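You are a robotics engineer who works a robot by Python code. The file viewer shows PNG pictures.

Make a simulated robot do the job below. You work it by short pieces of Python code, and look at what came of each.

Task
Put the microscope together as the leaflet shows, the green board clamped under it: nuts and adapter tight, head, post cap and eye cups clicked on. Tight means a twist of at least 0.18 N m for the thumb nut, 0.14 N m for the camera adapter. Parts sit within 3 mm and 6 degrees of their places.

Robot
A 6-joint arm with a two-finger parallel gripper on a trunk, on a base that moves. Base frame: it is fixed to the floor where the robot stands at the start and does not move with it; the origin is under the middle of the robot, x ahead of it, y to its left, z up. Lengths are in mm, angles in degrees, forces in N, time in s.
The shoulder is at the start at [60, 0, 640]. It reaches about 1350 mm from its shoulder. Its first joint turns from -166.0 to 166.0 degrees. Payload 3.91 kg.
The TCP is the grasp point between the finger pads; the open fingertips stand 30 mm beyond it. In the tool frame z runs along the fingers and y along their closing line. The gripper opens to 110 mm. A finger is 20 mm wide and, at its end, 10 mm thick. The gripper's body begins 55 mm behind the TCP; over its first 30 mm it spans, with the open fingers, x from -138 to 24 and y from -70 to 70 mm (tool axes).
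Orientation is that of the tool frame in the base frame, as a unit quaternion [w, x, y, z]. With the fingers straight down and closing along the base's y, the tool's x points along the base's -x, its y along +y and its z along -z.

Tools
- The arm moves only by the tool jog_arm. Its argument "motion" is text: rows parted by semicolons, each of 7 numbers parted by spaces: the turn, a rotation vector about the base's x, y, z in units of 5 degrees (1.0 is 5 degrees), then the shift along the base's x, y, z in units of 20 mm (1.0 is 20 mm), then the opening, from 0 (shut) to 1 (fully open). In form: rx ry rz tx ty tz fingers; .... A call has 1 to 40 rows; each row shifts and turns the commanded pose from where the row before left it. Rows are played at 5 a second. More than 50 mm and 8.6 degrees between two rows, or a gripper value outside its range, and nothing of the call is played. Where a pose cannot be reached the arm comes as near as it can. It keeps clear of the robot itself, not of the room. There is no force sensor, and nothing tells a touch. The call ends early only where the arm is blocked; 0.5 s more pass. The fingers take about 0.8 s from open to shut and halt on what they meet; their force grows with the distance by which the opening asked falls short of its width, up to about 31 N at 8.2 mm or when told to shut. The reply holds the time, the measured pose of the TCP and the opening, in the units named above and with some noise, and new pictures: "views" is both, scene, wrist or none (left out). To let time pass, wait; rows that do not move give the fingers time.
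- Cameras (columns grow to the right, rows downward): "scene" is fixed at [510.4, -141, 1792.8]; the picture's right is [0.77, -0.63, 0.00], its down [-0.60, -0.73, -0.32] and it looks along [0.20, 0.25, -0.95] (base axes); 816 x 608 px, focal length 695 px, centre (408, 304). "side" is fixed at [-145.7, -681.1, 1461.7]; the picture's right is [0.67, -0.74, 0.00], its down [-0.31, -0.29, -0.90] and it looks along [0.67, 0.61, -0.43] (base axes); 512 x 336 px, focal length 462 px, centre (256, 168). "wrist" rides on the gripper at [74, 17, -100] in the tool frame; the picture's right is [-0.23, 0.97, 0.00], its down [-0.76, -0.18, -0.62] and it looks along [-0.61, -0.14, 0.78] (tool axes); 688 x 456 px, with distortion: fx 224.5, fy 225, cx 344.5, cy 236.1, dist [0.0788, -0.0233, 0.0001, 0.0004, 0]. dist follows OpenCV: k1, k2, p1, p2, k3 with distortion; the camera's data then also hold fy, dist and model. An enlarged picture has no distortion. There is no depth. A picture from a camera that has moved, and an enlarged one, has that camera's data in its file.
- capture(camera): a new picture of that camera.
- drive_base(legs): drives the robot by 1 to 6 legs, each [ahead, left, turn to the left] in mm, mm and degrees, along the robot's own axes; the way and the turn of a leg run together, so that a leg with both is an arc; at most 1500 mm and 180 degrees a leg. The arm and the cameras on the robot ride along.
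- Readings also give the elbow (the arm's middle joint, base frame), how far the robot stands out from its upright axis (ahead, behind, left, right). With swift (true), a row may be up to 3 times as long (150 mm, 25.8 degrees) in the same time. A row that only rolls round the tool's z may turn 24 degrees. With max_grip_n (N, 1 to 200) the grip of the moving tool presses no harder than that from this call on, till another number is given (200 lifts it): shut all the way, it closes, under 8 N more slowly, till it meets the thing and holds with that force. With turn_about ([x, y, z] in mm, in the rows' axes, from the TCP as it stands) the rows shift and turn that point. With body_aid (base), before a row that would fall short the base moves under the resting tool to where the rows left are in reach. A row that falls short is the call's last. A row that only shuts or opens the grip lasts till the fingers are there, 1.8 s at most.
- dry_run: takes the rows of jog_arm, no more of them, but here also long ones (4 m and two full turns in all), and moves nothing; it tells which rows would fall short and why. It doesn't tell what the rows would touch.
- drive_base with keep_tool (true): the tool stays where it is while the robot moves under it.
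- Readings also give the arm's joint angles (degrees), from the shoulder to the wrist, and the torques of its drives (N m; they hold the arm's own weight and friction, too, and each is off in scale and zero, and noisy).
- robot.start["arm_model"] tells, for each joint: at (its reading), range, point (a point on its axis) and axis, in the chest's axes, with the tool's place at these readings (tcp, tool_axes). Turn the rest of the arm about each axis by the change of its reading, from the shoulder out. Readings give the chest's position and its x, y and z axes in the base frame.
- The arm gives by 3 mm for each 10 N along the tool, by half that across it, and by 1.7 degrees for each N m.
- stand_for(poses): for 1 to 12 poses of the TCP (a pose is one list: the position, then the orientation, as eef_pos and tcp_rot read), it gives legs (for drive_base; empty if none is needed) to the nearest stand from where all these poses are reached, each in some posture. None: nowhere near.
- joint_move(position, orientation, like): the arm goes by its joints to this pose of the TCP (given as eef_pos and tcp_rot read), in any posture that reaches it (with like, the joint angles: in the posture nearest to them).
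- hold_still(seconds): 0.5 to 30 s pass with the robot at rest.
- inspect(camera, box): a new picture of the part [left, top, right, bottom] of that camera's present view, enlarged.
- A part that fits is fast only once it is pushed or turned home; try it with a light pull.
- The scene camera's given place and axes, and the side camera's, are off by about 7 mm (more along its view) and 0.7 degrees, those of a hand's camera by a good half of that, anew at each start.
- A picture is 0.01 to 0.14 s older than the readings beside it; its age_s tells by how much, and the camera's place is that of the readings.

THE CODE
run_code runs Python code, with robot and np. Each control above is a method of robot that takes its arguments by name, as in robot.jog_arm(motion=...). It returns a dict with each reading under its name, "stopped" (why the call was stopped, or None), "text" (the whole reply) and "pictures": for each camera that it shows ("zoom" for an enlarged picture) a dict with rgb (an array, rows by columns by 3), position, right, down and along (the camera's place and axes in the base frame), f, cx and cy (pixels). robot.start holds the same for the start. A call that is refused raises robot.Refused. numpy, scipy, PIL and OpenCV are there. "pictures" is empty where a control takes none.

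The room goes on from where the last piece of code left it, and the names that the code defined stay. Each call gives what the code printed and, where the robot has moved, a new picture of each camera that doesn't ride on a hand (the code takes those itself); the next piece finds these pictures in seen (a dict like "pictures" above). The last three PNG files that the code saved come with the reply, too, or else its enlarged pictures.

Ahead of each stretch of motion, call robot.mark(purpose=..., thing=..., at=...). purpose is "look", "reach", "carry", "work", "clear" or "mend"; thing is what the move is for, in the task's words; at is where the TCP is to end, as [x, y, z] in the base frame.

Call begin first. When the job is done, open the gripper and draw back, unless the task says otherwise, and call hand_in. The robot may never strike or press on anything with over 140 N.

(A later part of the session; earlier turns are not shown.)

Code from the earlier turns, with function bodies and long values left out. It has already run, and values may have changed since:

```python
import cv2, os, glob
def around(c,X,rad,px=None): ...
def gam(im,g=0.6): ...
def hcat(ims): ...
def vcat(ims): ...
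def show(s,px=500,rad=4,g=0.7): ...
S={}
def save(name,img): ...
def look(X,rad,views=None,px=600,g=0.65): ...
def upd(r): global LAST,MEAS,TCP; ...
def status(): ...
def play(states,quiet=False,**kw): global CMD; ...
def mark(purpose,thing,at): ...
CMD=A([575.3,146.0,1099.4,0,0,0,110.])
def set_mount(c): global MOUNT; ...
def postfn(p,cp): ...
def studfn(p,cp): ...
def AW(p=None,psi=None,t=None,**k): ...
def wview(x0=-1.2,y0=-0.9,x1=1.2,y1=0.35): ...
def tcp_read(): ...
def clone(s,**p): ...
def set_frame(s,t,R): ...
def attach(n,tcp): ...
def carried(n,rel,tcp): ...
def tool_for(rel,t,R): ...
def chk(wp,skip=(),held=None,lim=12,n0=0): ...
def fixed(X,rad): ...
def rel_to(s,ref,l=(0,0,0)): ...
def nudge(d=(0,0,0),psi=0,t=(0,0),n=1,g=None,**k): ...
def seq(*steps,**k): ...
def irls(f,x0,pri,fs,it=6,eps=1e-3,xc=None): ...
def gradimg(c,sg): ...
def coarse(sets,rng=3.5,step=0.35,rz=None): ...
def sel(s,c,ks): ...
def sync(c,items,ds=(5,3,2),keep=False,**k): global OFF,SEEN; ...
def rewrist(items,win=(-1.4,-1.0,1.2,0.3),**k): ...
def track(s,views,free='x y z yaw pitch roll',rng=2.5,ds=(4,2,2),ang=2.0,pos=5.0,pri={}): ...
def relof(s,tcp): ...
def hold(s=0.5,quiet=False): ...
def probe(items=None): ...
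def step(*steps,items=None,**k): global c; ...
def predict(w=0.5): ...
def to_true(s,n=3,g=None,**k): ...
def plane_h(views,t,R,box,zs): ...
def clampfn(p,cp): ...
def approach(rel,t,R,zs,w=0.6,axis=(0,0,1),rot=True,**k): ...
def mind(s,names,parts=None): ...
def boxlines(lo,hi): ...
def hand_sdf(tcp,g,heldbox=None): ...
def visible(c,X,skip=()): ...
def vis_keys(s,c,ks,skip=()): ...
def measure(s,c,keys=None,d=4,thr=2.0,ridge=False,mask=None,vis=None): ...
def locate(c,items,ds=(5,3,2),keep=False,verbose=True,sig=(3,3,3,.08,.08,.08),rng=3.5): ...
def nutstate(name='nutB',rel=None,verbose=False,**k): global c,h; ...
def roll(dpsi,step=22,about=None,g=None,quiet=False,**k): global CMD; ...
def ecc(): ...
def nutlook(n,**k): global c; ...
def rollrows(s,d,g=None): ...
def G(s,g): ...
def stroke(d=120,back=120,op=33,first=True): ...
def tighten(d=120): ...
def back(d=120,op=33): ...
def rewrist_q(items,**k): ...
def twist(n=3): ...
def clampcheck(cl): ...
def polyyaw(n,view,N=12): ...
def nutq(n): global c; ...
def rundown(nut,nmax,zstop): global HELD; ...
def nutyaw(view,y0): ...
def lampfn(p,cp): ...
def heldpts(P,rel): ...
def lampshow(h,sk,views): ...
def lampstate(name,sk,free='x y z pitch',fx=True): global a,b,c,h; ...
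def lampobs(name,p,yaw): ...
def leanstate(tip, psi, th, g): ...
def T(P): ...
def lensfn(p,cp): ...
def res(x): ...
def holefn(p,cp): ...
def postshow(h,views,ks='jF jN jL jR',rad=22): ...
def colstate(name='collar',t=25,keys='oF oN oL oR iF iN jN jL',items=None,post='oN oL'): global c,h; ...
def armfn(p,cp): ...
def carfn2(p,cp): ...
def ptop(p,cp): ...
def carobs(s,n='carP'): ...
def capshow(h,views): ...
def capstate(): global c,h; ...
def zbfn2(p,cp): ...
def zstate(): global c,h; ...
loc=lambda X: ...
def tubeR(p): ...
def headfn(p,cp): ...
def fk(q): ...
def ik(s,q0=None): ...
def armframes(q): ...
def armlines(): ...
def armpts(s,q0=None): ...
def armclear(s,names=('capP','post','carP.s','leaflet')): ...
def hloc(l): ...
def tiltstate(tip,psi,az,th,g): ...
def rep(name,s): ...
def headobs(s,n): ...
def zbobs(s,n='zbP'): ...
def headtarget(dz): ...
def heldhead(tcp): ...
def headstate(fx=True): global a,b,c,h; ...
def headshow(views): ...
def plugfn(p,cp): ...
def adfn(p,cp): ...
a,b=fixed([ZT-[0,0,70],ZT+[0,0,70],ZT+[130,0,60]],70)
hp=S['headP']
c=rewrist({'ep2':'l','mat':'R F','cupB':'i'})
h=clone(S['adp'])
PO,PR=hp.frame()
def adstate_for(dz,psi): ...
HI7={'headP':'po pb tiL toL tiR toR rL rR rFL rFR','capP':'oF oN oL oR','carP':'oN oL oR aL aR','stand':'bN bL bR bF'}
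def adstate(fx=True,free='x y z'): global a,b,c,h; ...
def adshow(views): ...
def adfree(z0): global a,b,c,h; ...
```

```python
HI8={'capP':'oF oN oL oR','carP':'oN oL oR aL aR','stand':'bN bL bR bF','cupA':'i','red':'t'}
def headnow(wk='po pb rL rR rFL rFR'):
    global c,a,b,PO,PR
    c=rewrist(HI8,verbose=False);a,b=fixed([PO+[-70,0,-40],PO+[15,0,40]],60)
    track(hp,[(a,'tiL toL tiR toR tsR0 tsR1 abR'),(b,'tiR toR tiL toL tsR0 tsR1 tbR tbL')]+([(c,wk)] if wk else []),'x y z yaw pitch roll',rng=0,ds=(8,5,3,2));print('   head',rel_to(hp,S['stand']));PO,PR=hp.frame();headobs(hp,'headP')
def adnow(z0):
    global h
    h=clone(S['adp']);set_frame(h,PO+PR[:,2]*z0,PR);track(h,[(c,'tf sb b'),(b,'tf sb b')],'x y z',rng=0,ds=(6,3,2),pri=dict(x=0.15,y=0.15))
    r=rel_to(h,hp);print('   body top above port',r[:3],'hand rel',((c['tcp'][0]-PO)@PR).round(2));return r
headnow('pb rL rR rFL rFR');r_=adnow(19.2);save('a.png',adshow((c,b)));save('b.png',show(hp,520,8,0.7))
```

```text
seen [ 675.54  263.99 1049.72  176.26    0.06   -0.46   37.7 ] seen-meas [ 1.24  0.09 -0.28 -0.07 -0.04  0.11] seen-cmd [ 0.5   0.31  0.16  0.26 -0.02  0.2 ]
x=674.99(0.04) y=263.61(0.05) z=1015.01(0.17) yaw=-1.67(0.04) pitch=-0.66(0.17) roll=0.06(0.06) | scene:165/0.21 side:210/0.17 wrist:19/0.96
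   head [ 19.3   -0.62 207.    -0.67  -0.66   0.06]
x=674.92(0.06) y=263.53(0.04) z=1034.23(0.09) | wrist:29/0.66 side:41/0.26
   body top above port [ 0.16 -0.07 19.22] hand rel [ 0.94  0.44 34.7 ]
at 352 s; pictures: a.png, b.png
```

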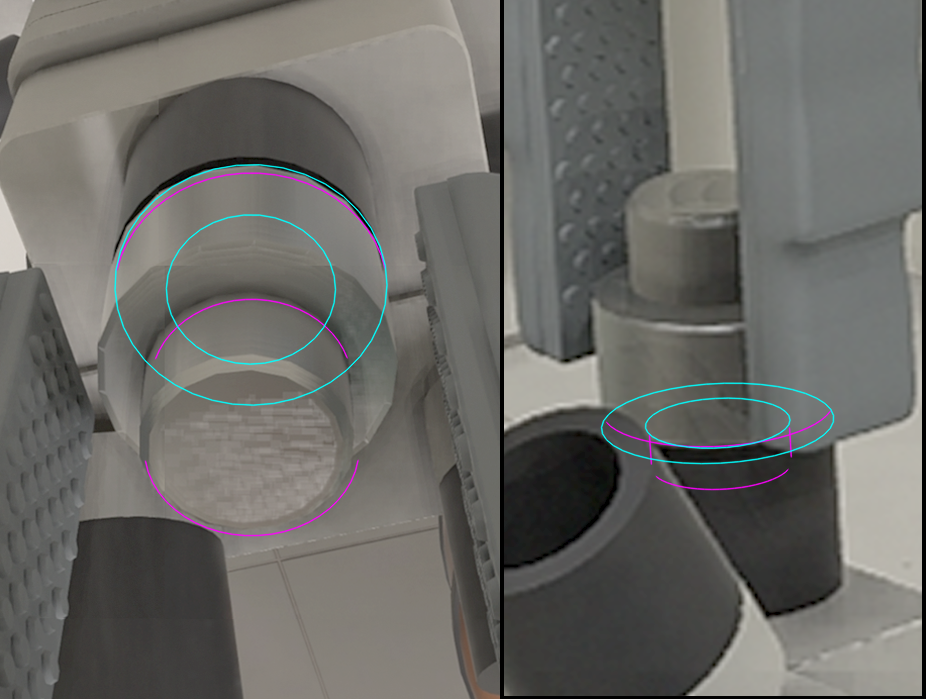

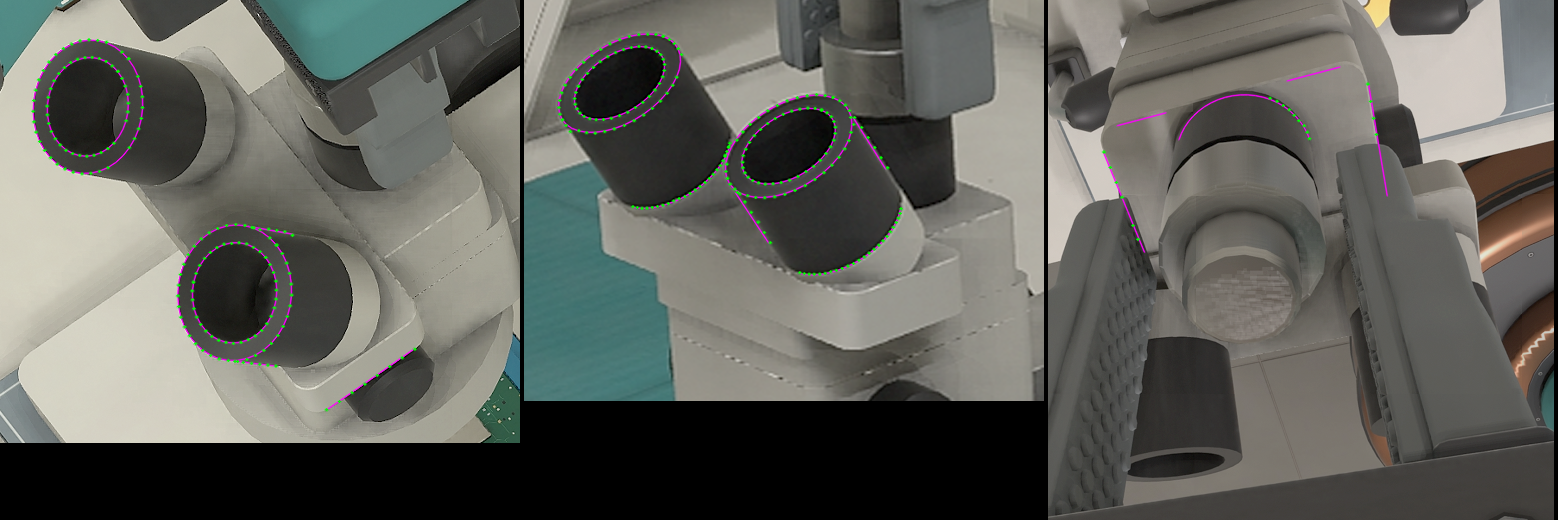

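```python
tighten(216);status()
def headq():
    global a,b,PO,PR
    a,b=fixed([PO+[-70,0,-40],PO+[15,0,40]],60)
    import io,contextlib
    with contextlib.redirect_stdout(io.StringIO()):
        track(hp,[(a,'tiL toL tiR toR tsR0 tsR1 abR'),(b,'tiR toR tiL toL tsR0 tsR1 tbR tbL')],'x y z yaw pitch roll',rng=1.5,ds=(8,5,3,2));PO,PR=hp.frame()
        k=clone(S['adp']);set_frame(k,PO+PR[:,2]*18.5,PR);track(k,[(b,'tf sb on b')],'z',rng=0,ds=(8,4,2))
    print('   head',rel_to(hp,S['stand']),'adapter top',rel_to(k,hp)[2])
headq();save('a.png',look([PO-[0,0,10],PO+[0,0,30]],26,[b],700))
```

```text
t=355.0 meas [674.0, 263.6, 1049.5, -39.99, 0.02, -0.62, 28.4] err [-1.04, -0.09, -0.06, 0.01, -0.06, 0.05] tq [-0.66, -36.22, -0.57, -23.14, 0.42, -0.43, -0.07] j6 63.4 
   head [ 19.33  -0.93 207.19  -3.19  -0.78   0.08] adapter top 18.2
at 355 s; pictures: scene, side, a.png
```

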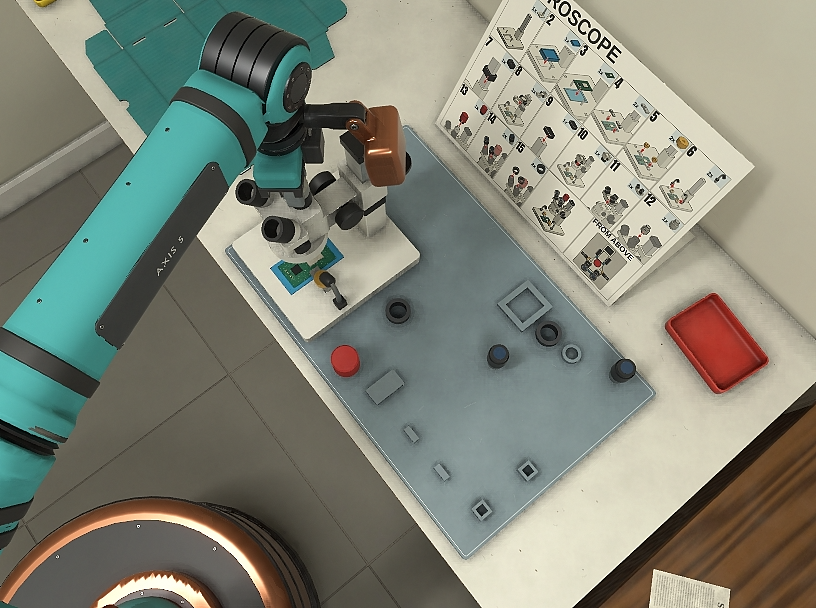

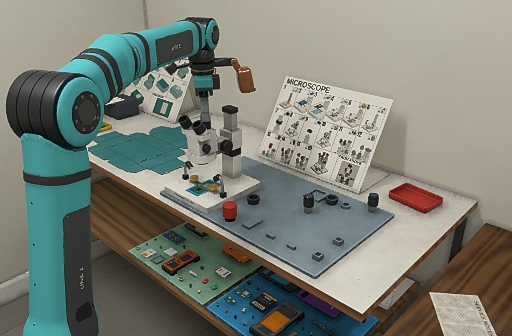

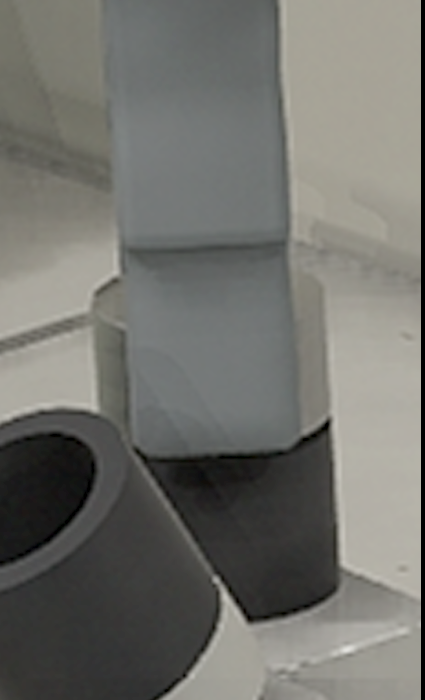

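```python
seq((0,0,-2.5),quiet=True)
for i in range(3):
    play(rollrows(CMD,-23));tw=twist(1);headq()
    if tw>0.13 or rel_to(hp,S['stand'])[3]<-4.5: break
save('a.png',look([PO-[0,0,10],PO+[0,0,30]],26,[b],700))
```

```text
t=356.1 meas [673.7, 264.0, 1050.2, -63.09, -0.1, -0.61, 28.4] err [-1.34, 0.31, 3.14, -0.09, -0.18, 0.06] tq [-0.58, -30.45, -0.04, -20.13, -0.09, -0.55, -0.2] j6 86.3 
twist -0.02 [-0.2, -0.04]
   head [ 19.41  -0.7  207.15  -2.96  -0.81   0.02] adapter top 18.28
t=357.4 meas [673.7, 263.9, 1050.1, -86.03, 0.11, -0.73, 28.4] err [-1.34, 0.21, 3.04, -0.03, 0.03, -0.06] tq [1.09, -30.86, -1.01, -19.97, -0.03, -0.59, -0.21] j6 109.3 
twist -0.01 [-0.21, -0.02]
   head [ 19.4   -0.79 207.14  -3.04  -0.83   0.05] adapter top 18.29
t=358.6 meas [673.6, 263.9, 1050.0, -108.96, -0.13, -0.8, 28.4] err [-1.44, 0.21, 2.94, 0.04, -0.21, -0.13] tq [-0.27, -32.56, -1.03, -18.51, 0.29, 0.56, -0.04] j6 132.3 
twist 0.08 [-0.04, 0.0]
   head [ 19.28  -0.92 207.12  -3.13  -0.88   0.09] adapter top 18.31
at 359 s; pictures: scene, side, a.png
```

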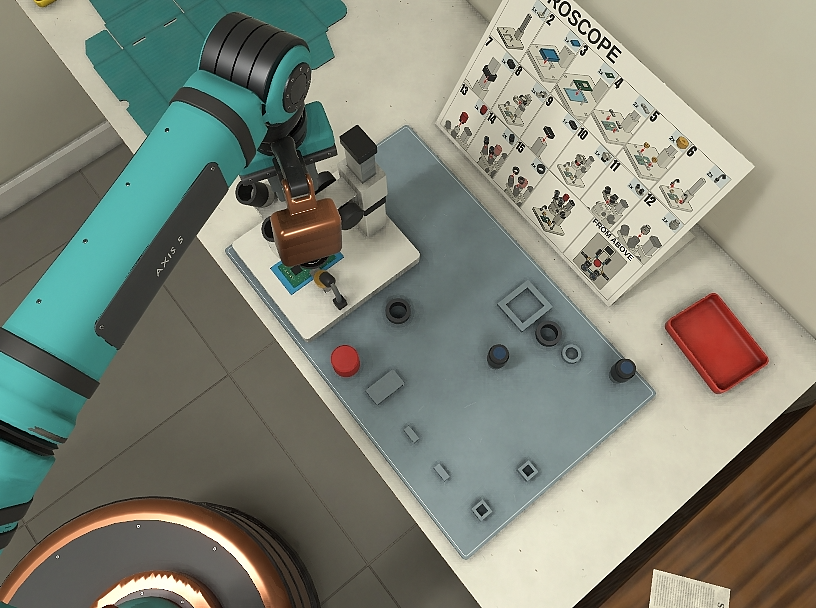

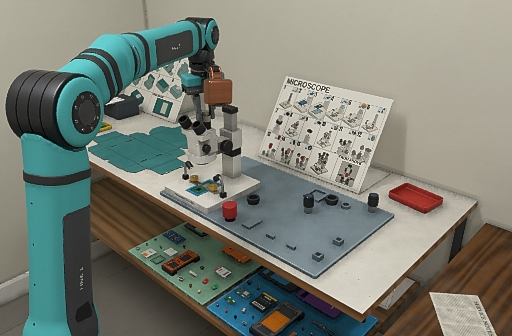

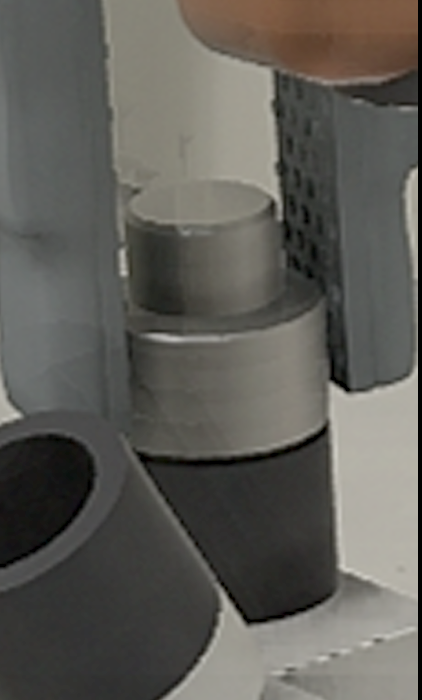

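```python
play(rollrows(CMD,-21));tw=twist(3);headq()
c=wview(-0.5,-0.5,0.6,0.2);save('a.png',hcat([look([PO-[0,0,10],PO+[0,0,30]],26,[b],700),gam(around(c,[PO-[0,0,10],PO+[0,0,30]],26,700)['rgb'],0.6)]))
```

```text
t=359.8 meas [673.6, 263.7, 1050.0, -130.05, 0.03, -0.87, 28.4] err [-1.44, 0.01, 2.94, -0.05, -0.05, -0.2] tq [2.05, -31.95, -0.44, -19.0, -0.01, 0.36, -0.07] j6 153.5 
twist 0.05 [-0.07, -0.08, -0.08, 0.02]
   head [ 19.4   -0.94 207.16  -3.02  -0.91   0.12] adapter top 18.12
at 361 s; pictures: scene, side, a.png
```

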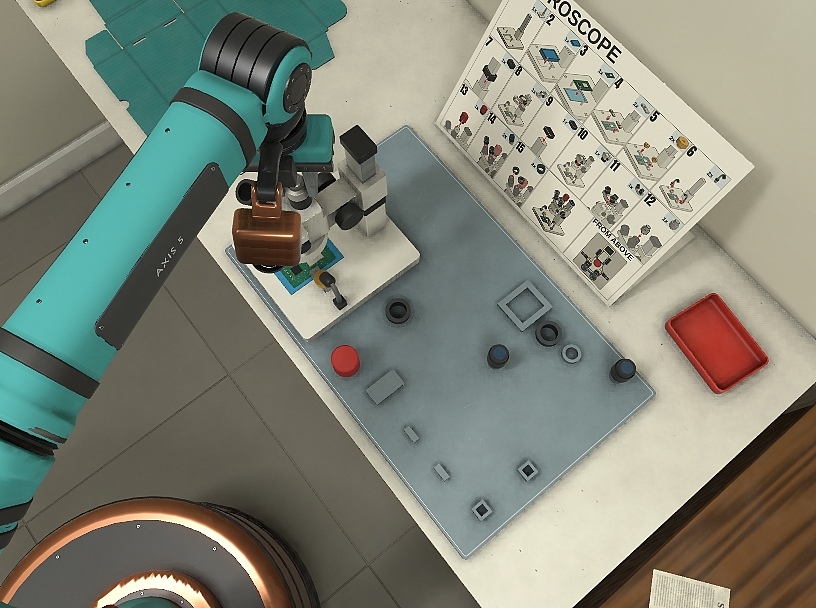

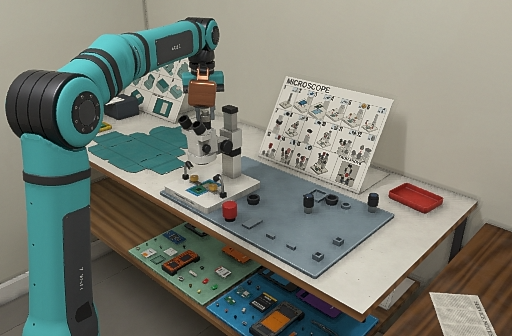

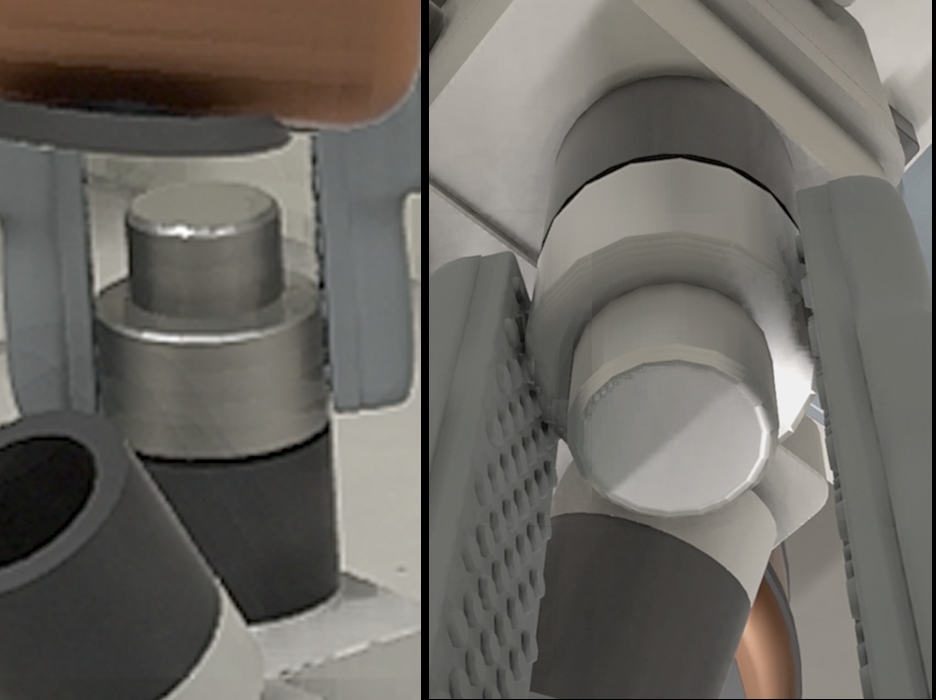

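```python
s0=G(CMD,38)+[-0.5,0,2.0,0,0,0,0];play([s0]+rollrows(s0,180),quiet=True)
s1=G(CMD,0);play([s1,s1+[0,0,-2.3,0,0,0,0]],quiet=True)
for i in range(5):
    play(rollrows(CMD,-20));tw=twist(1);headq()
    if tw>0.15 or rel_to(hp,S['stand'])[3]<-4.5: break
c=wview(-0.5,-0.5,0.6,0.2);save('a.png',hcat([look([PO-[0,0,10],PO+[0,0,30]],26,[b],700),gam(around(c,[PO-[0,0,10],PO+[0,0,30]],26,700)['rgb'],0.6)]))
```

```text
t=365.4 meas [675.0, 263.2, 1049.9, 30.38, 0.07, -0.69, 28.2] err [0.46, -0.49, 3.14, 0.38, -0.01, -0.03] tq [0.08, -29.91, -0.56, -18.37, 0.21, -0.86, -0.08] j6 -7.0 
twist 0.02 [-0.08, -0.08]
   head [ 18.93  -0.47 207.1   -2.77  -0.82   0.03] adapter top 18.18
t=366.6 meas [674.9, 263.4, 1049.9, 10.33, 0.05, -0.57, 28.2] err [0.36, -0.29, 3.14, 0.33, -0.03, 0.1] tq [0.53, -27.89, -0.69, -16.32, -0.06, -0.77, 0.04] j6 13.1 
twist 0.08 [0.04, -0.09]
   head [ 18.91  -0.4  207.    -2.77  -0.76   0.07] adapter top 18.24
t=367.8 meas [675.0, 263.5, 1049.8, -9.76, 0.16, -0.82, 28.2] err [0.46, -0.19, 3.04, 0.24, 0.08, -0.15] tq [3.24, -27.88, -0.22, -18.54, -0.45, -1.23, -0.02] j6 33.0 
twist 0.06 [-0.02, -0.06]
   head [ 19.09  -0.57 207.08  -2.82  -0.72   0.12] adapter top 18.16
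t=369.0 meas [675.1, 263.7, 1049.8, -29.66, -0.07, -0.69, 28.2] err [0.56, 0.01, 3.04, 0.34, -0.14, -0.03] tq [1.32, -29.42, -0.27, -17.71, -0.24, -0.84, -0.02] j6 53.1 
twist -0.01 [-0.02, -0.2]
   head [ 19.05  -0.64 207.06  -2.83  -0.77   0.14] adapter top 18.01
t=370.1 meas [675.4, 263.2, 1049.7, -49.69, 0.18, -0.71, 28.2] err [0.86, -0.49, 2.94, 0.31, 0.1, -0.04] tq [3.21, -30.17, -0.86, -18.17, -0.89, -0.28, 0.01] j6 73.0 
twist 0.04 [0.01, -0.13]
   head [ 19.3   -1.1  207.08  -3.38  -0.8    0.16] adapter top 17.86
at 371 s; pictures: scene, side, a.png
```

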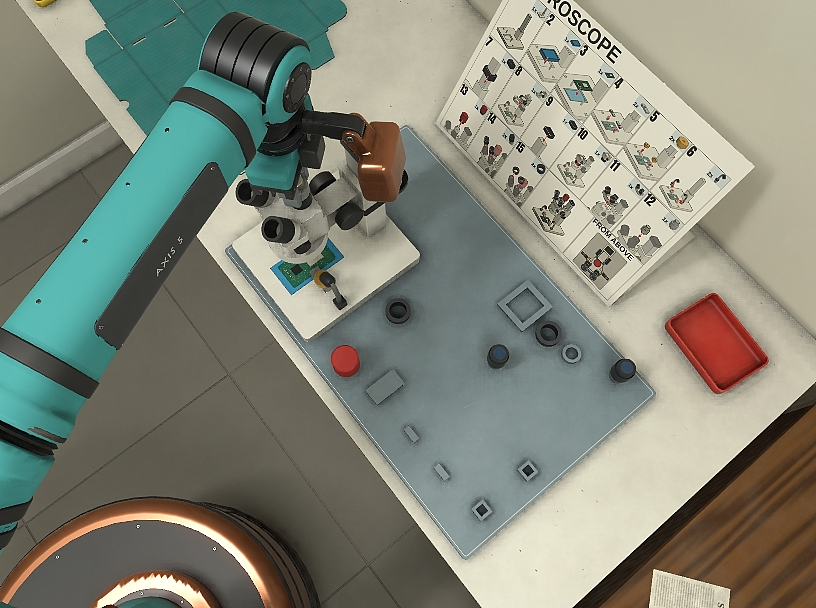

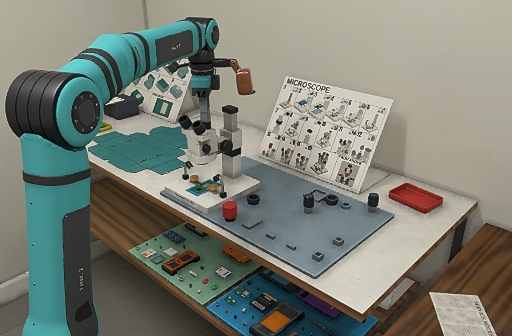

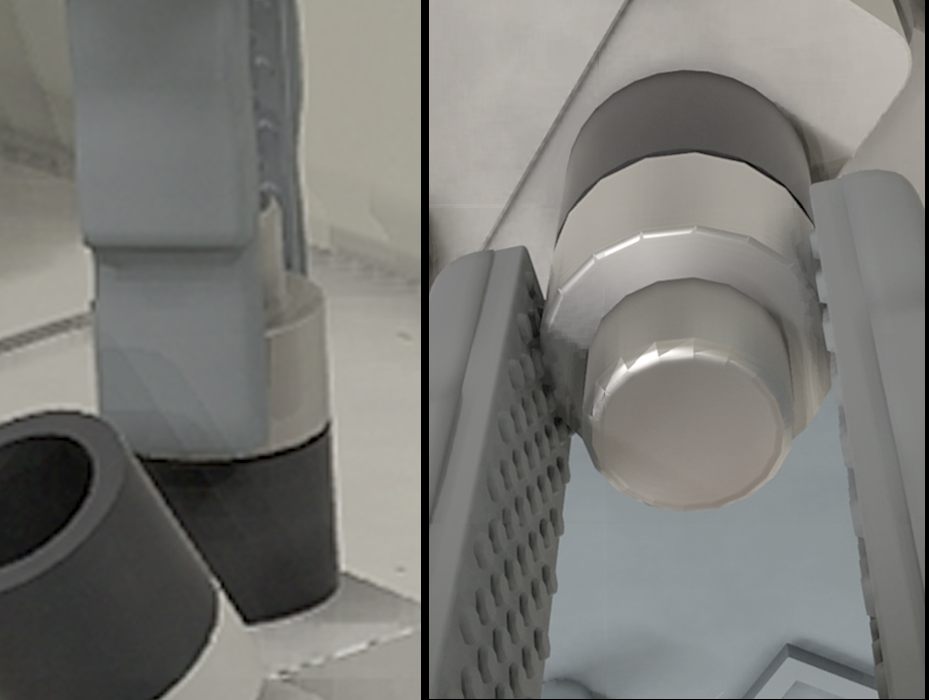

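```python
def adcrop():
    c=wview(-0.25,-0.3,0.35,0.3);return cv2.resize(gam(c['rgb'],0.7),None,fx=0.55,fy=0.55,interpolation=cv2.INTER_AREA)
ims=[adcrop()]
for i in range(2):
    play(rollrows(CMD,-14));tw=twist(2);headq();ims.append(adcrop())
    if tw>0.15 or rel_to(hp,S['stand'])[3]<-4.6: break
save('a.png',hcat(ims))
```

```text
t=371.3 meas [674.2, 265.0, 1048.8, -63.85, 0.03, -0.83, 28.2] err [-0.34, 1.31, 2.04, 0.15, -0.05, -0.16] tq [0.79, -28.6, -0.66, -18.06, -0.31, -0.38, 0.06] j6 87.2 
twist 0.10 [0.06, -0.07, 0.01]
   head [ 19.29  -0.97 207.06  -3.41  -0.77   0.09] adapter top 17.89
t=373.0 meas [674.4, 265.2, 1048.8, -77.75, -0.0, -0.73, 28.2] err [-0.14, 1.51, 2.04, 0.25, -0.08, -0.06] tq [0.29, -30.28, -0.09, -19.26, -0.15, -0.53, -0.04] j6 101.2 
twist 0.04 [-0.04, -0.01, -0.13]
   head [ 19.31  -0.87 207.1   -3.41  -0.78   0.04] adapter top 17.84
at 374 s; pictures: scene, side, a.png
```

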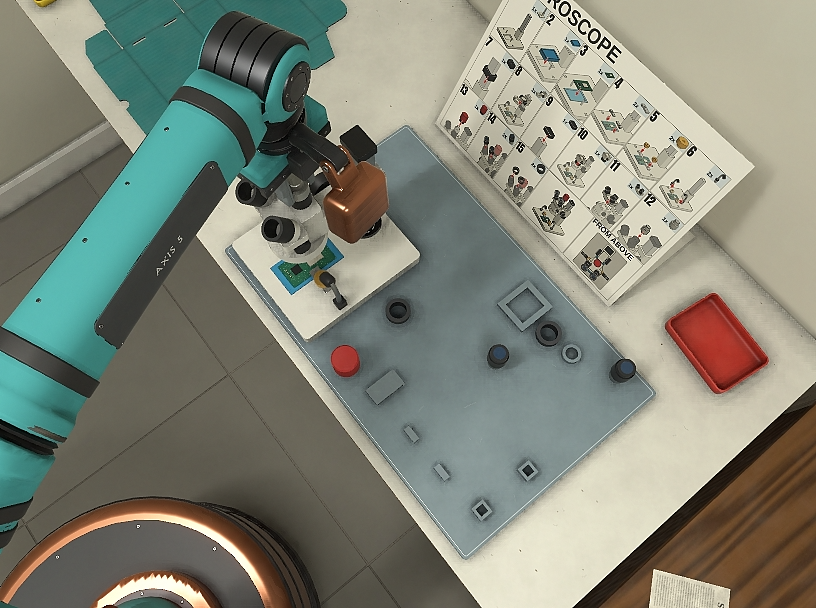

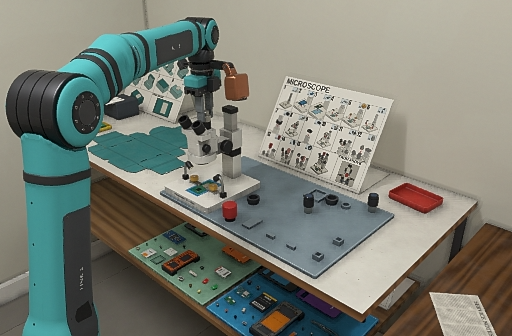

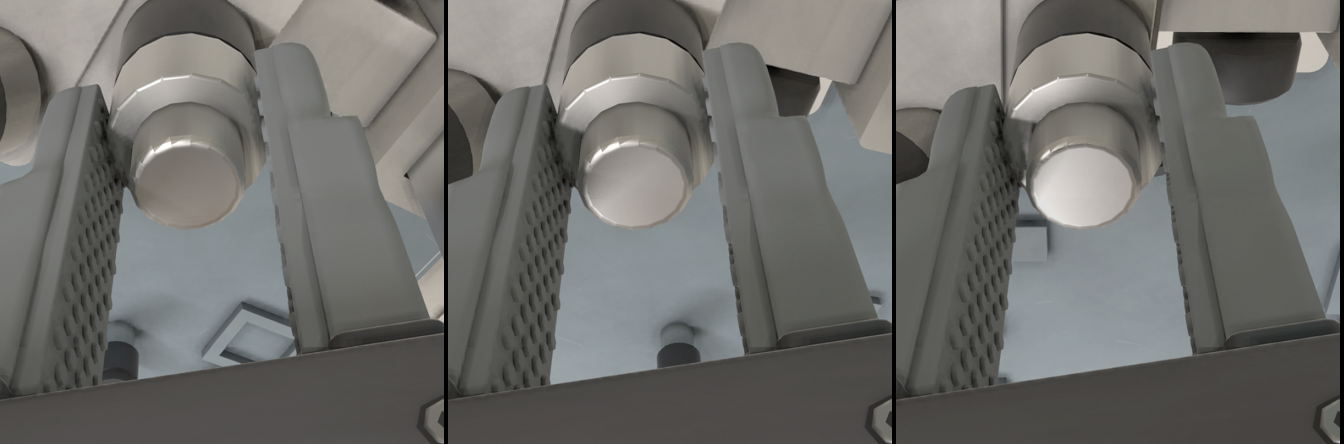

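```python
ims=[ims[-1]]
for i in range(3):
    play(rollrows(CMD,-17));tw=twist(2);headq();ims.append(adcrop())
    if tw>0.14 or rel_to(hp,S['stand'])[3]<-4.6: break
save('a.png',hcat(ims))
```

```text
t=374.9 meas [674.6, 265.3, 1048.7, -94.94, -0.11, -0.73, 28.2] err [0.06, 1.61, 1.94, 0.06, -0.19, -0.06] tq [0.16, -29.61, -0.43, -17.02, -0.08, -0.54, -0.22] j6 118.3 
twist 0.00 [-0.22, -0.03, -0.05]
   head [ 19.34  -0.82 207.12  -3.41  -0.84   0.05] adapter top 17.81
t=376.6 meas [674.6, 265.1, 1048.6, -111.76, -0.06, -0.73, 28.2] err [0.06, 1.41, 1.84, 0.24, -0.14, -0.06] tq [0.53, -30.05, -1.32, -16.83, -0.06, 0.22, -0.16] j6 135.2 
twist 0.01 [-0.16, -0.08, -0.04]
   head [ 19.27  -0.98 207.01  -3.39  -0.78   0.11] adapter top 17.84
t=378.2 meas [674.5, 264.9, 1048.6, -128.82, -0.12, -0.82, 28.2] err [-0.04, 1.21, 1.84, 0.18, -0.2, -0.15] tq [-0.68, -32.18, -0.23, -15.98, 0.18, 0.48, -0.05] j6 152.2 
twist 0.08 [-0.05, -0.05, 0.03]
   head [ 19.21  -0.8  207.23  -3.48  -1.11   0.05] adapter top 17.53
at 379 s; pictures: scene, side, a.png
```

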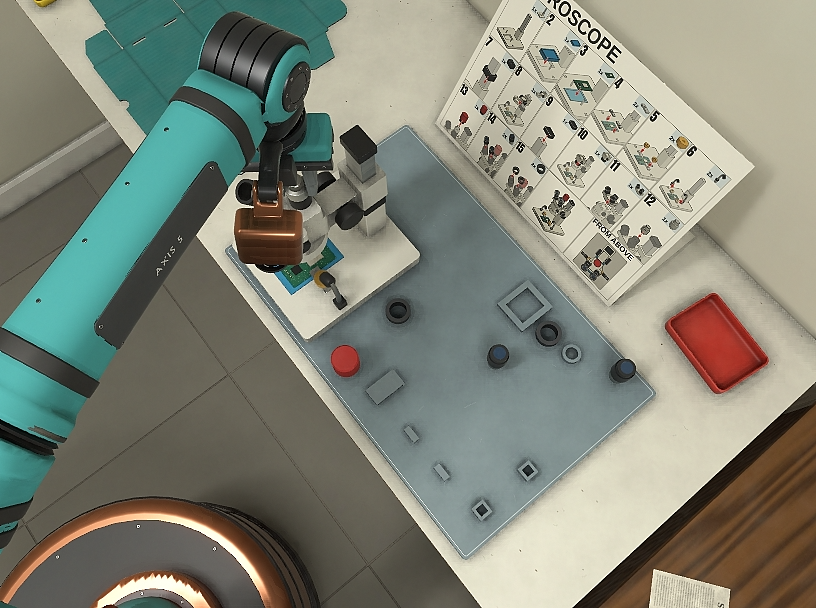

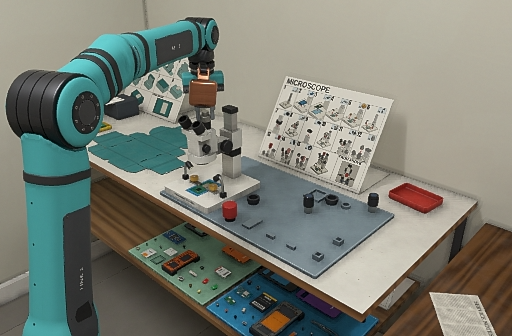

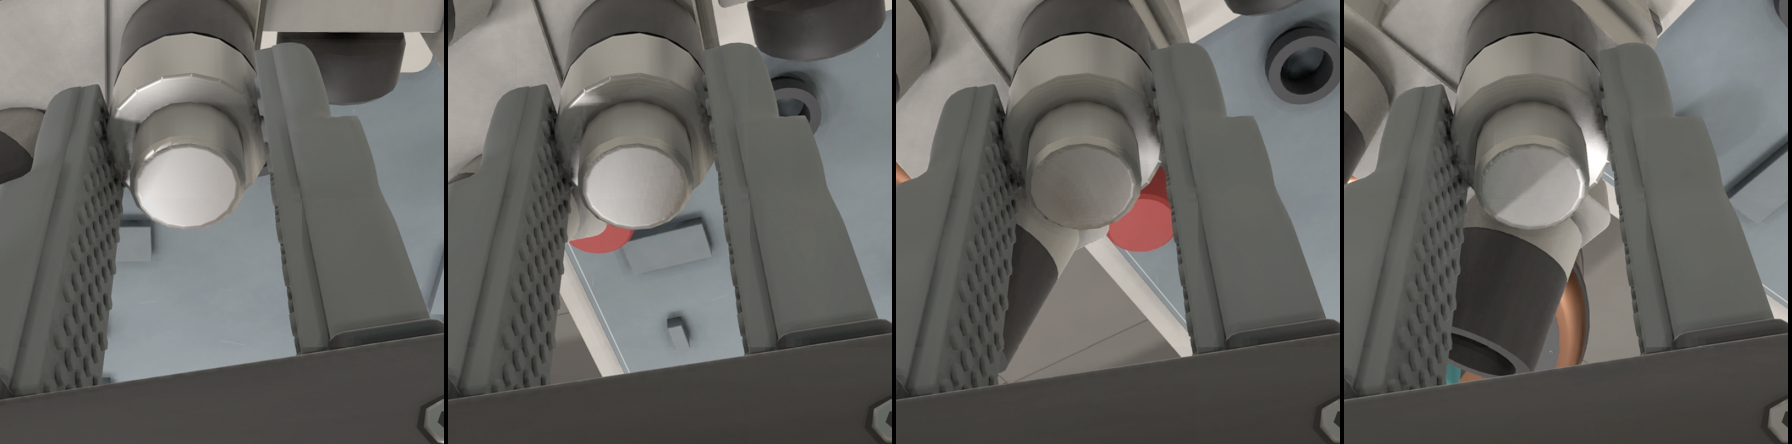

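```python
s0=G(CMD,38)+[-0.1,0,2.1,0,0,0,0];play([s0]+rollrows(s0,180),quiet=True)
s1=G(CMD,0);play([s1,s1+[0,0,-2.2,0,0,0,0]],quiet=True)
def adcrop():
    c=wview(-0.15,-0.33,0.25,-0.02);return gam(c['rgb'],0.7)
ims=[adcrop()]
for i in range(3):
    play(rollrows(CMD,-20));tw=twist(2);headq();ims.append(adcrop())
    if tw>0.14 or rel_to(hp,S['stand'])[3]<-4.6: break
save('a.png',vcat([hcat(ims[:2]),hcat(ims[2:])]) if len(ims)>2 else hcat(ims))
```

```text
t=383.3 meas [674.7, 264.0, 1048.8, 31.32, 0.08, -0.69, 28.4] err [0.26, 0.31, 2.14, 0.32, -0.0, -0.02] tq [1.37, -32.72, -0.35, -18.7, -0.02, 0.11, -0.05] j6 -8.0 
twist 0.00 [-0.05, -0.19, -0.05]
   head [ 18.76  -1.54 207.13  -4.    -0.87   0.08] adapter top 17.69
t=384.9 meas [675.1, 263.7, 1047.7, 11.02, 0.19, -0.79, 28.4] err [0.66, 0.01, 1.04, 0.02, 0.11, -0.12] tq [-1.15, -33.57, -0.89, -18.15, 0.3, 0.22, -0.11] j6 12.3 
twist 0.02 [-0.11, -0.07, -0.06]
   head [ 18.49  -1.4  207.11  -4.04  -0.89   0.1 ] adapter top 17.75
t=386.8 meas [675.3, 263.1, 1048.6, -8.83, 0.17, -0.82, 28.4] err [0.86, -0.59, 1.94, 0.17, 0.09, -0.15] tq [-0.87, -33.16, -0.7, -18.87, 0.25, 0.51, -0.12] j6 32.2 
twist 0.02 [-0.12, -0.08, -0.03]
   head [ 18.45  -1.47 207.1   -4.08  -0.9    0.12] adapter top 17.72
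at 388 s; pictures: scene, side, a.png
```

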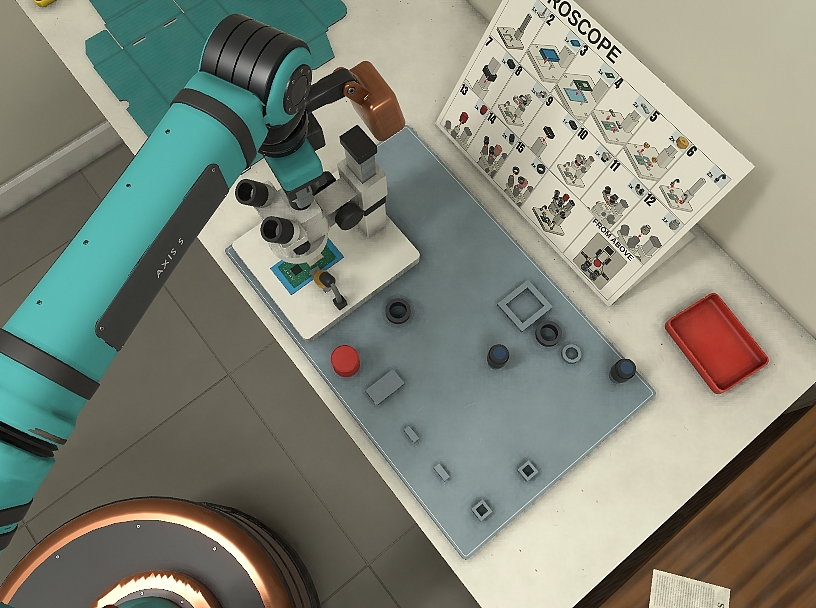

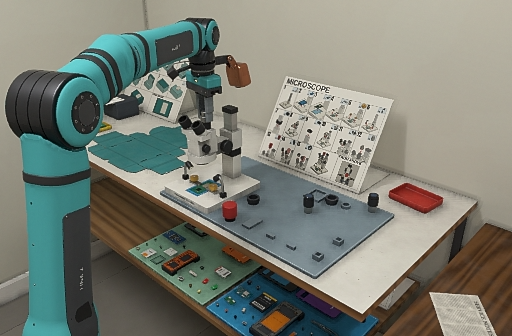

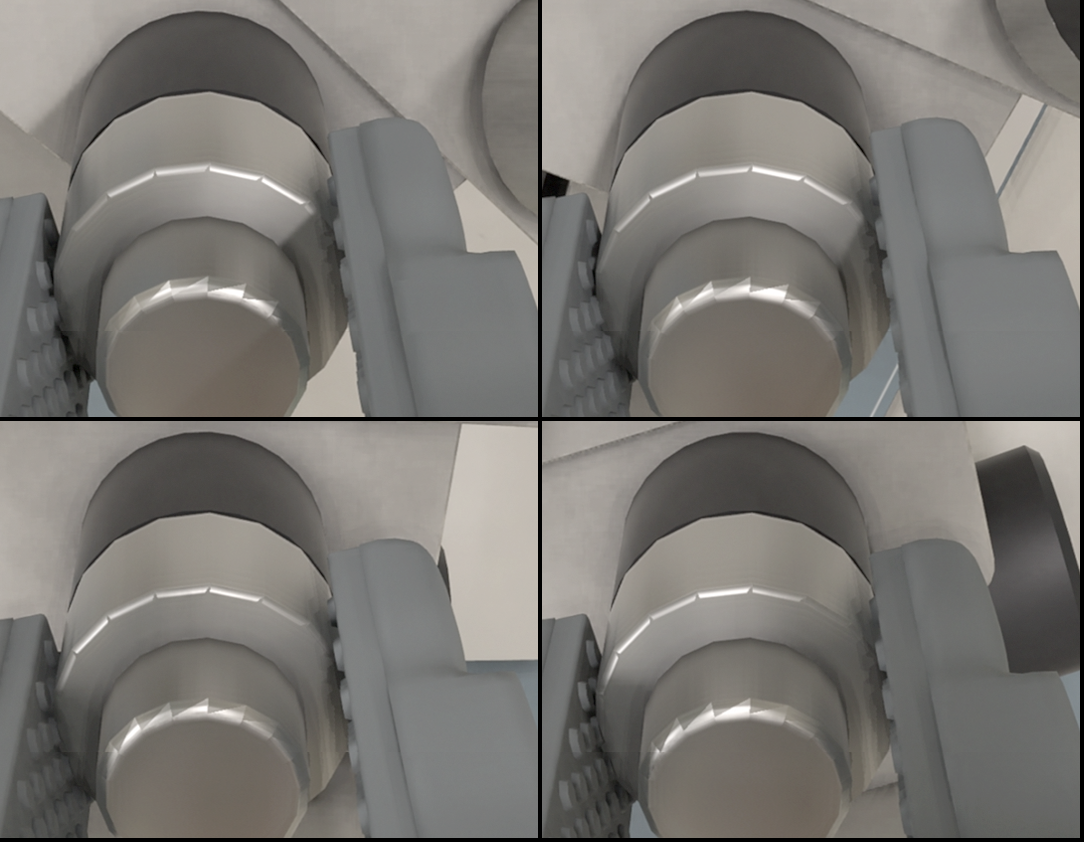

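```python
import inspect as _i
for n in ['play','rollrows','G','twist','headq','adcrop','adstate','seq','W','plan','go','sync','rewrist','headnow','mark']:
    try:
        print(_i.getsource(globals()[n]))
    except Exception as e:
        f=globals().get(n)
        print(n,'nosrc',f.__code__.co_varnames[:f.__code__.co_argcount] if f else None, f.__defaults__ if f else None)
print(CMD,MEAS)
```

```text
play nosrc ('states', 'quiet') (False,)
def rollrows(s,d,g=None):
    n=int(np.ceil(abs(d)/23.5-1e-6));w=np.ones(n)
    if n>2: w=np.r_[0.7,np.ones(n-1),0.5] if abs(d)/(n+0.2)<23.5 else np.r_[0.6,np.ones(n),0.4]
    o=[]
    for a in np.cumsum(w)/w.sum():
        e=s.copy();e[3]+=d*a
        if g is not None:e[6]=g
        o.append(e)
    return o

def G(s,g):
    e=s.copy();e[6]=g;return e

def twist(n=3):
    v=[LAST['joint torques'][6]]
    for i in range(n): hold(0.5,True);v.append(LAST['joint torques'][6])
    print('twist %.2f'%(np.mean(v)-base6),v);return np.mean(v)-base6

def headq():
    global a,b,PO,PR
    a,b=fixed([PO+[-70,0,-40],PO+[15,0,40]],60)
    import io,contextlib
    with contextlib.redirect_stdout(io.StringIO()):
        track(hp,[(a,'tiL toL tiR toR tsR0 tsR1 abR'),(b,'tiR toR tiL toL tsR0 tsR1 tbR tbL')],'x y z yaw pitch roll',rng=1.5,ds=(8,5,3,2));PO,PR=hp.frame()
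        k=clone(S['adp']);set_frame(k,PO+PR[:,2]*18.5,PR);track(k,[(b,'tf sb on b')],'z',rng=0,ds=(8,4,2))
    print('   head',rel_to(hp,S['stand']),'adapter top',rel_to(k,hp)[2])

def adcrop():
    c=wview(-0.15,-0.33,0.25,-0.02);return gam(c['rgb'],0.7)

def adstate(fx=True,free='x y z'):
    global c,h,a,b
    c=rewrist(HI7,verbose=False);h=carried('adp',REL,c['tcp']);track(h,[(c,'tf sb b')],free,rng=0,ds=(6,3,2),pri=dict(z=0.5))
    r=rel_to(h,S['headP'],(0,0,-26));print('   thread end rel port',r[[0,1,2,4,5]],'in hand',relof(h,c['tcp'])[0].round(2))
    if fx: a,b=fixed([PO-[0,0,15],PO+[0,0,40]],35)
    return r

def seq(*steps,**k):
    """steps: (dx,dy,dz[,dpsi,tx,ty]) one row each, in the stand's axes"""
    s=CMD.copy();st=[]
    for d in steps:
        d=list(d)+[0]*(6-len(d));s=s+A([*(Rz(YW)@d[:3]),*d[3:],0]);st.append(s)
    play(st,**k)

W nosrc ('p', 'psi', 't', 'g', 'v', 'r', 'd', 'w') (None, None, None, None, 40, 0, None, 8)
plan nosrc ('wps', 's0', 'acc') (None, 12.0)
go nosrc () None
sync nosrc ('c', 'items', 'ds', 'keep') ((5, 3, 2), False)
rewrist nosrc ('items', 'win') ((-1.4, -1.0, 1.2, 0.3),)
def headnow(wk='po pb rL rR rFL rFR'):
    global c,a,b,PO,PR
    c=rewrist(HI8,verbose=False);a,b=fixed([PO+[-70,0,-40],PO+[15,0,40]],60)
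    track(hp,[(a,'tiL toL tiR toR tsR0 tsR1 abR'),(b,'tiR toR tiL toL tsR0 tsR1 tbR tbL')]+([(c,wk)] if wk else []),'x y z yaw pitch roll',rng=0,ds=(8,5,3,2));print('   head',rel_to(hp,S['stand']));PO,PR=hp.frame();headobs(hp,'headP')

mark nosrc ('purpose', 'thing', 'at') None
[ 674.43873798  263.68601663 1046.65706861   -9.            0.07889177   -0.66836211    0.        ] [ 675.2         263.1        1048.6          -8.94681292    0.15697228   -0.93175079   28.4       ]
at 388 s; pictures: none, as the robot has not moved
```

```python
i0=adcrop()
play(rollrows(CMD,-15)); tw=twist(2); headq(); i1=adcrop()
save('a',hcat([i0,i1])); print(LAST['joint torques'])
```

```text
t=388.5 meas [675.2, 263.2, 1048.6, -23.9, -0.08, -0.92, 28.4] err [0.76, -0.49, 1.94, 0.1, -0.16, -0.25] tq [-1.44, -34.21, -1.18, -20.08, 0.67, -0.23, -0.1] j6 47.3 
twist 0.06 [-0.1, -0.01, -0.01]
   head [ 18.63  -1.03 207.1   -3.93  -0.81   0.01] adapter top 17.67
Traceback (most recent call last):
  File "code213", line 3, in <module>
    save('a',hcat([i0,i1])); print(LAST['joint torques'])
    ~~~~^^^^^^^^^^^^^^^^^^^
  File "code14", line 5, in save
    Image.fromarray(np.ascontiguousarray(img)).save(name)
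    ~~~~~~~~~~~~~~~~~~~~~~~~~~~~~~~~~~~~~~~~~~~~~~~^^^^^^
ValueError: unknown file extension:
at 389 s; pictures: scene, side, 5486_zoom.png, 5487_zoom.png, 5488_zoom.png
```

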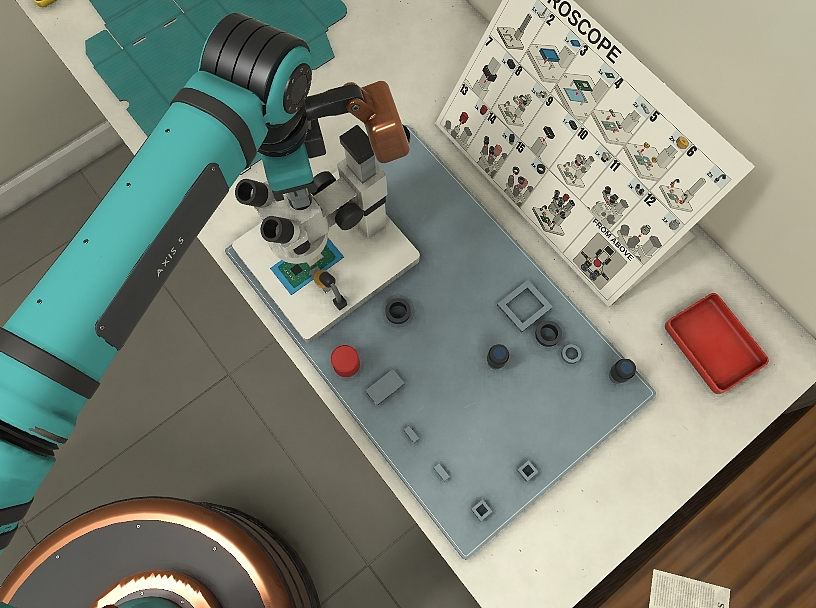

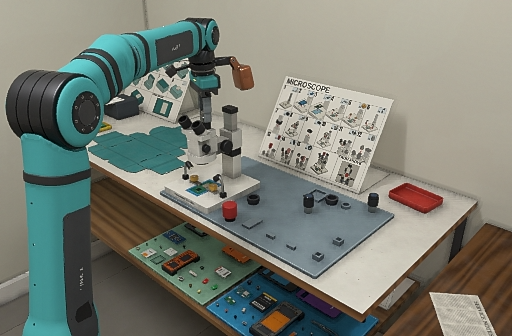

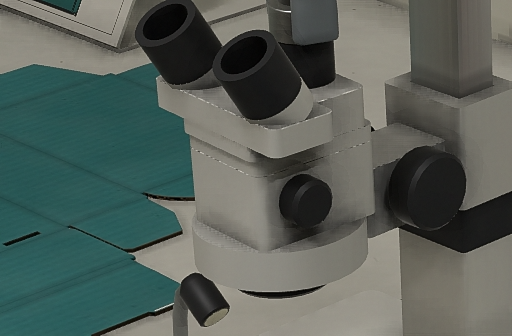

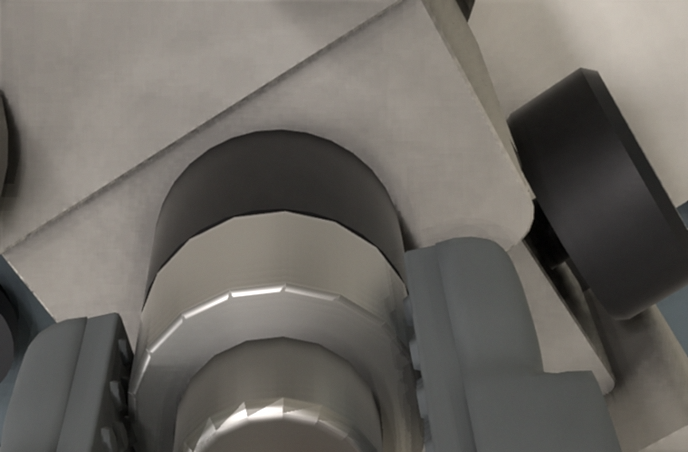

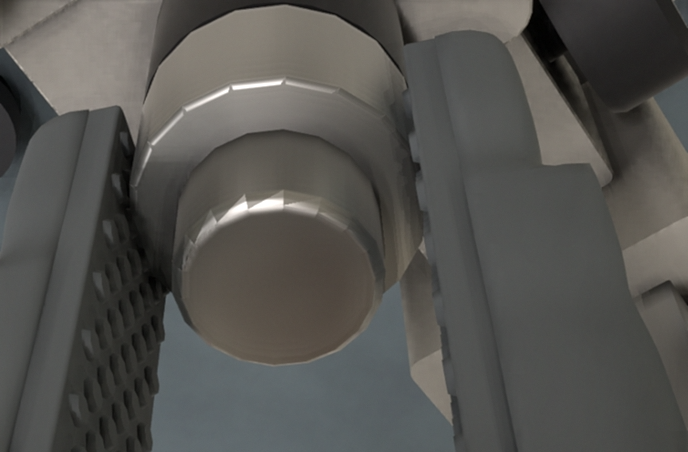

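```python
i0=i1
play(rollrows(CMD,-15)); tw=twist(3); headq(); i1=adcrop()
save('a.png',hcat([i0,i1])); print(LAST['joint torques'])
```

```text
t=390.2 meas [675.3, 263.2, 1048.5, -38.79, -0.16, -0.79, 28.4] err [0.86, -0.49, 1.84, 0.21, -0.24, -0.13] tq [-1.93, -33.38, -0.3, -20.0, 0.58, -0.19, -0.22] j6 62.2 
twist -0.01 [-0.22, -0.06, -0.04, -0.11]
   head [ 18.68  -0.92 207.08  -3.9   -0.76  -0.02] adapter top 17.03
[-1.34, -33.79, -0.63, -20.28, 0.48, -0.27, -0.11]
at 392 s; pictures: scene, side, a.png
```

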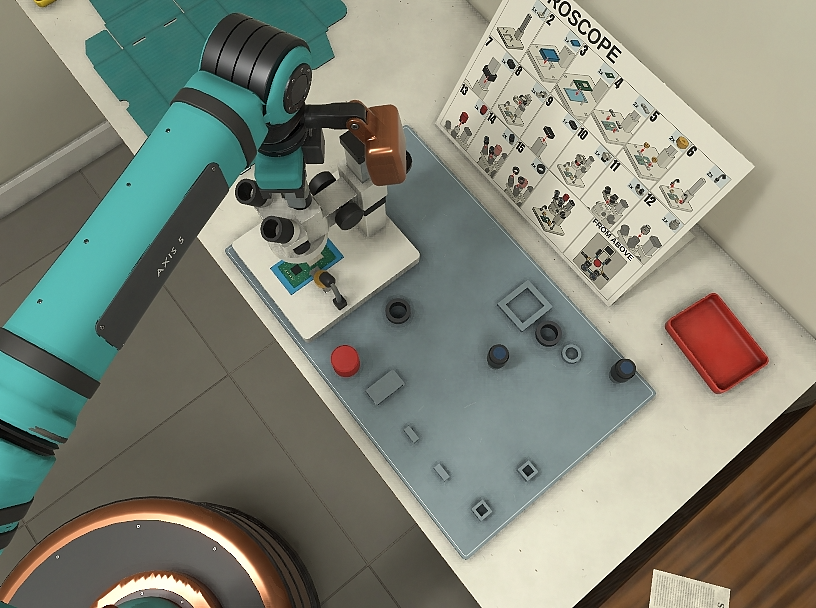

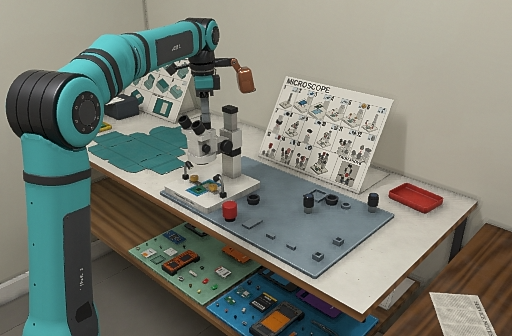

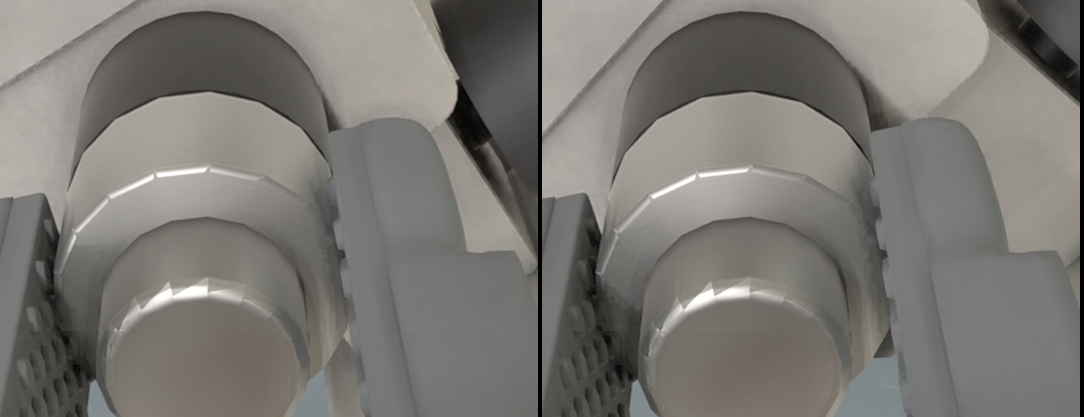

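```python
ims=[i1]
for k_ in range(4):
    play(rollrows(CMD,-21)); tw=twist(2); headq(); ims.append(adcrop())
    yw=rel_to(hp,S['stand'])[3]
    if tw>0.1 or yw<-5.0: break
i1=ims[-1]
save('a.png',hcat(ims[-3:]))
```

```text
t=392.4 meas [675.0, 263.2, 1048.5, -59.84, -0.14, -0.71, 28.4] err [0.56, -0.49, 1.84, 0.16, -0.22, -0.04] tq [-1.64, -33.48, -0.37, -20.29, 0.59, -0.28, -0.07] j6 83.2 
twist 0.04 [-0.07, -0.04, -0.08]
   head [ 18.68  -0.76 207.13  -3.84  -0.79  -0.06] adapter top 17.27
t=394.0 meas [673.2, 263.1, 1049.8, -80.83, -0.27, -0.67, 28.4] err [-1.24, -0.59, 3.14, 0.17, -0.35, -0.0] tq [-1.32, -33.36, -0.75, -21.69, 0.71, -0.49, -0.04] j6 104.3 
twist 0.05 [-0.04, -0.09, -0.01]
   head [ 19.25   0.09 207.29  -3.49  -0.65  -0.26] adapter top 17.33
t=395.8 meas [672.7, 262.9, 1049.6, -102.18, -0.16, -0.72, 28.4] err [-1.74, -0.79, 2.94, -0.18, -0.24, -0.05] tq [-1.74, -33.2, -0.72, -20.02, 0.81, -0.34, 0.01] j6 125.7 
twist 0.04 [0.01, -0.11, -0.09]
   head [ 19.1   -0.09 207.17  -3.39  -0.81  -0.05] adapter top 17.38
t=397.5 meas [674.3, 263.2, 1047.3, -123.03, -0.23, -0.78, 28.4] err [-0.14, -0.49, 0.64, -0.03, -0.31, -0.11] tq [1.16, -31.93, -0.42, -20.42, 0.35, -0.56, -0.05] j6 146.5 
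twist -0.00 [-0.05, -0.09, -0.17]
   head [ 19.44   0.07 207.27  -3.19  -0.84  -0.04] adapter top 17.16
at 398 s; pictures: scene, side, a.png
```

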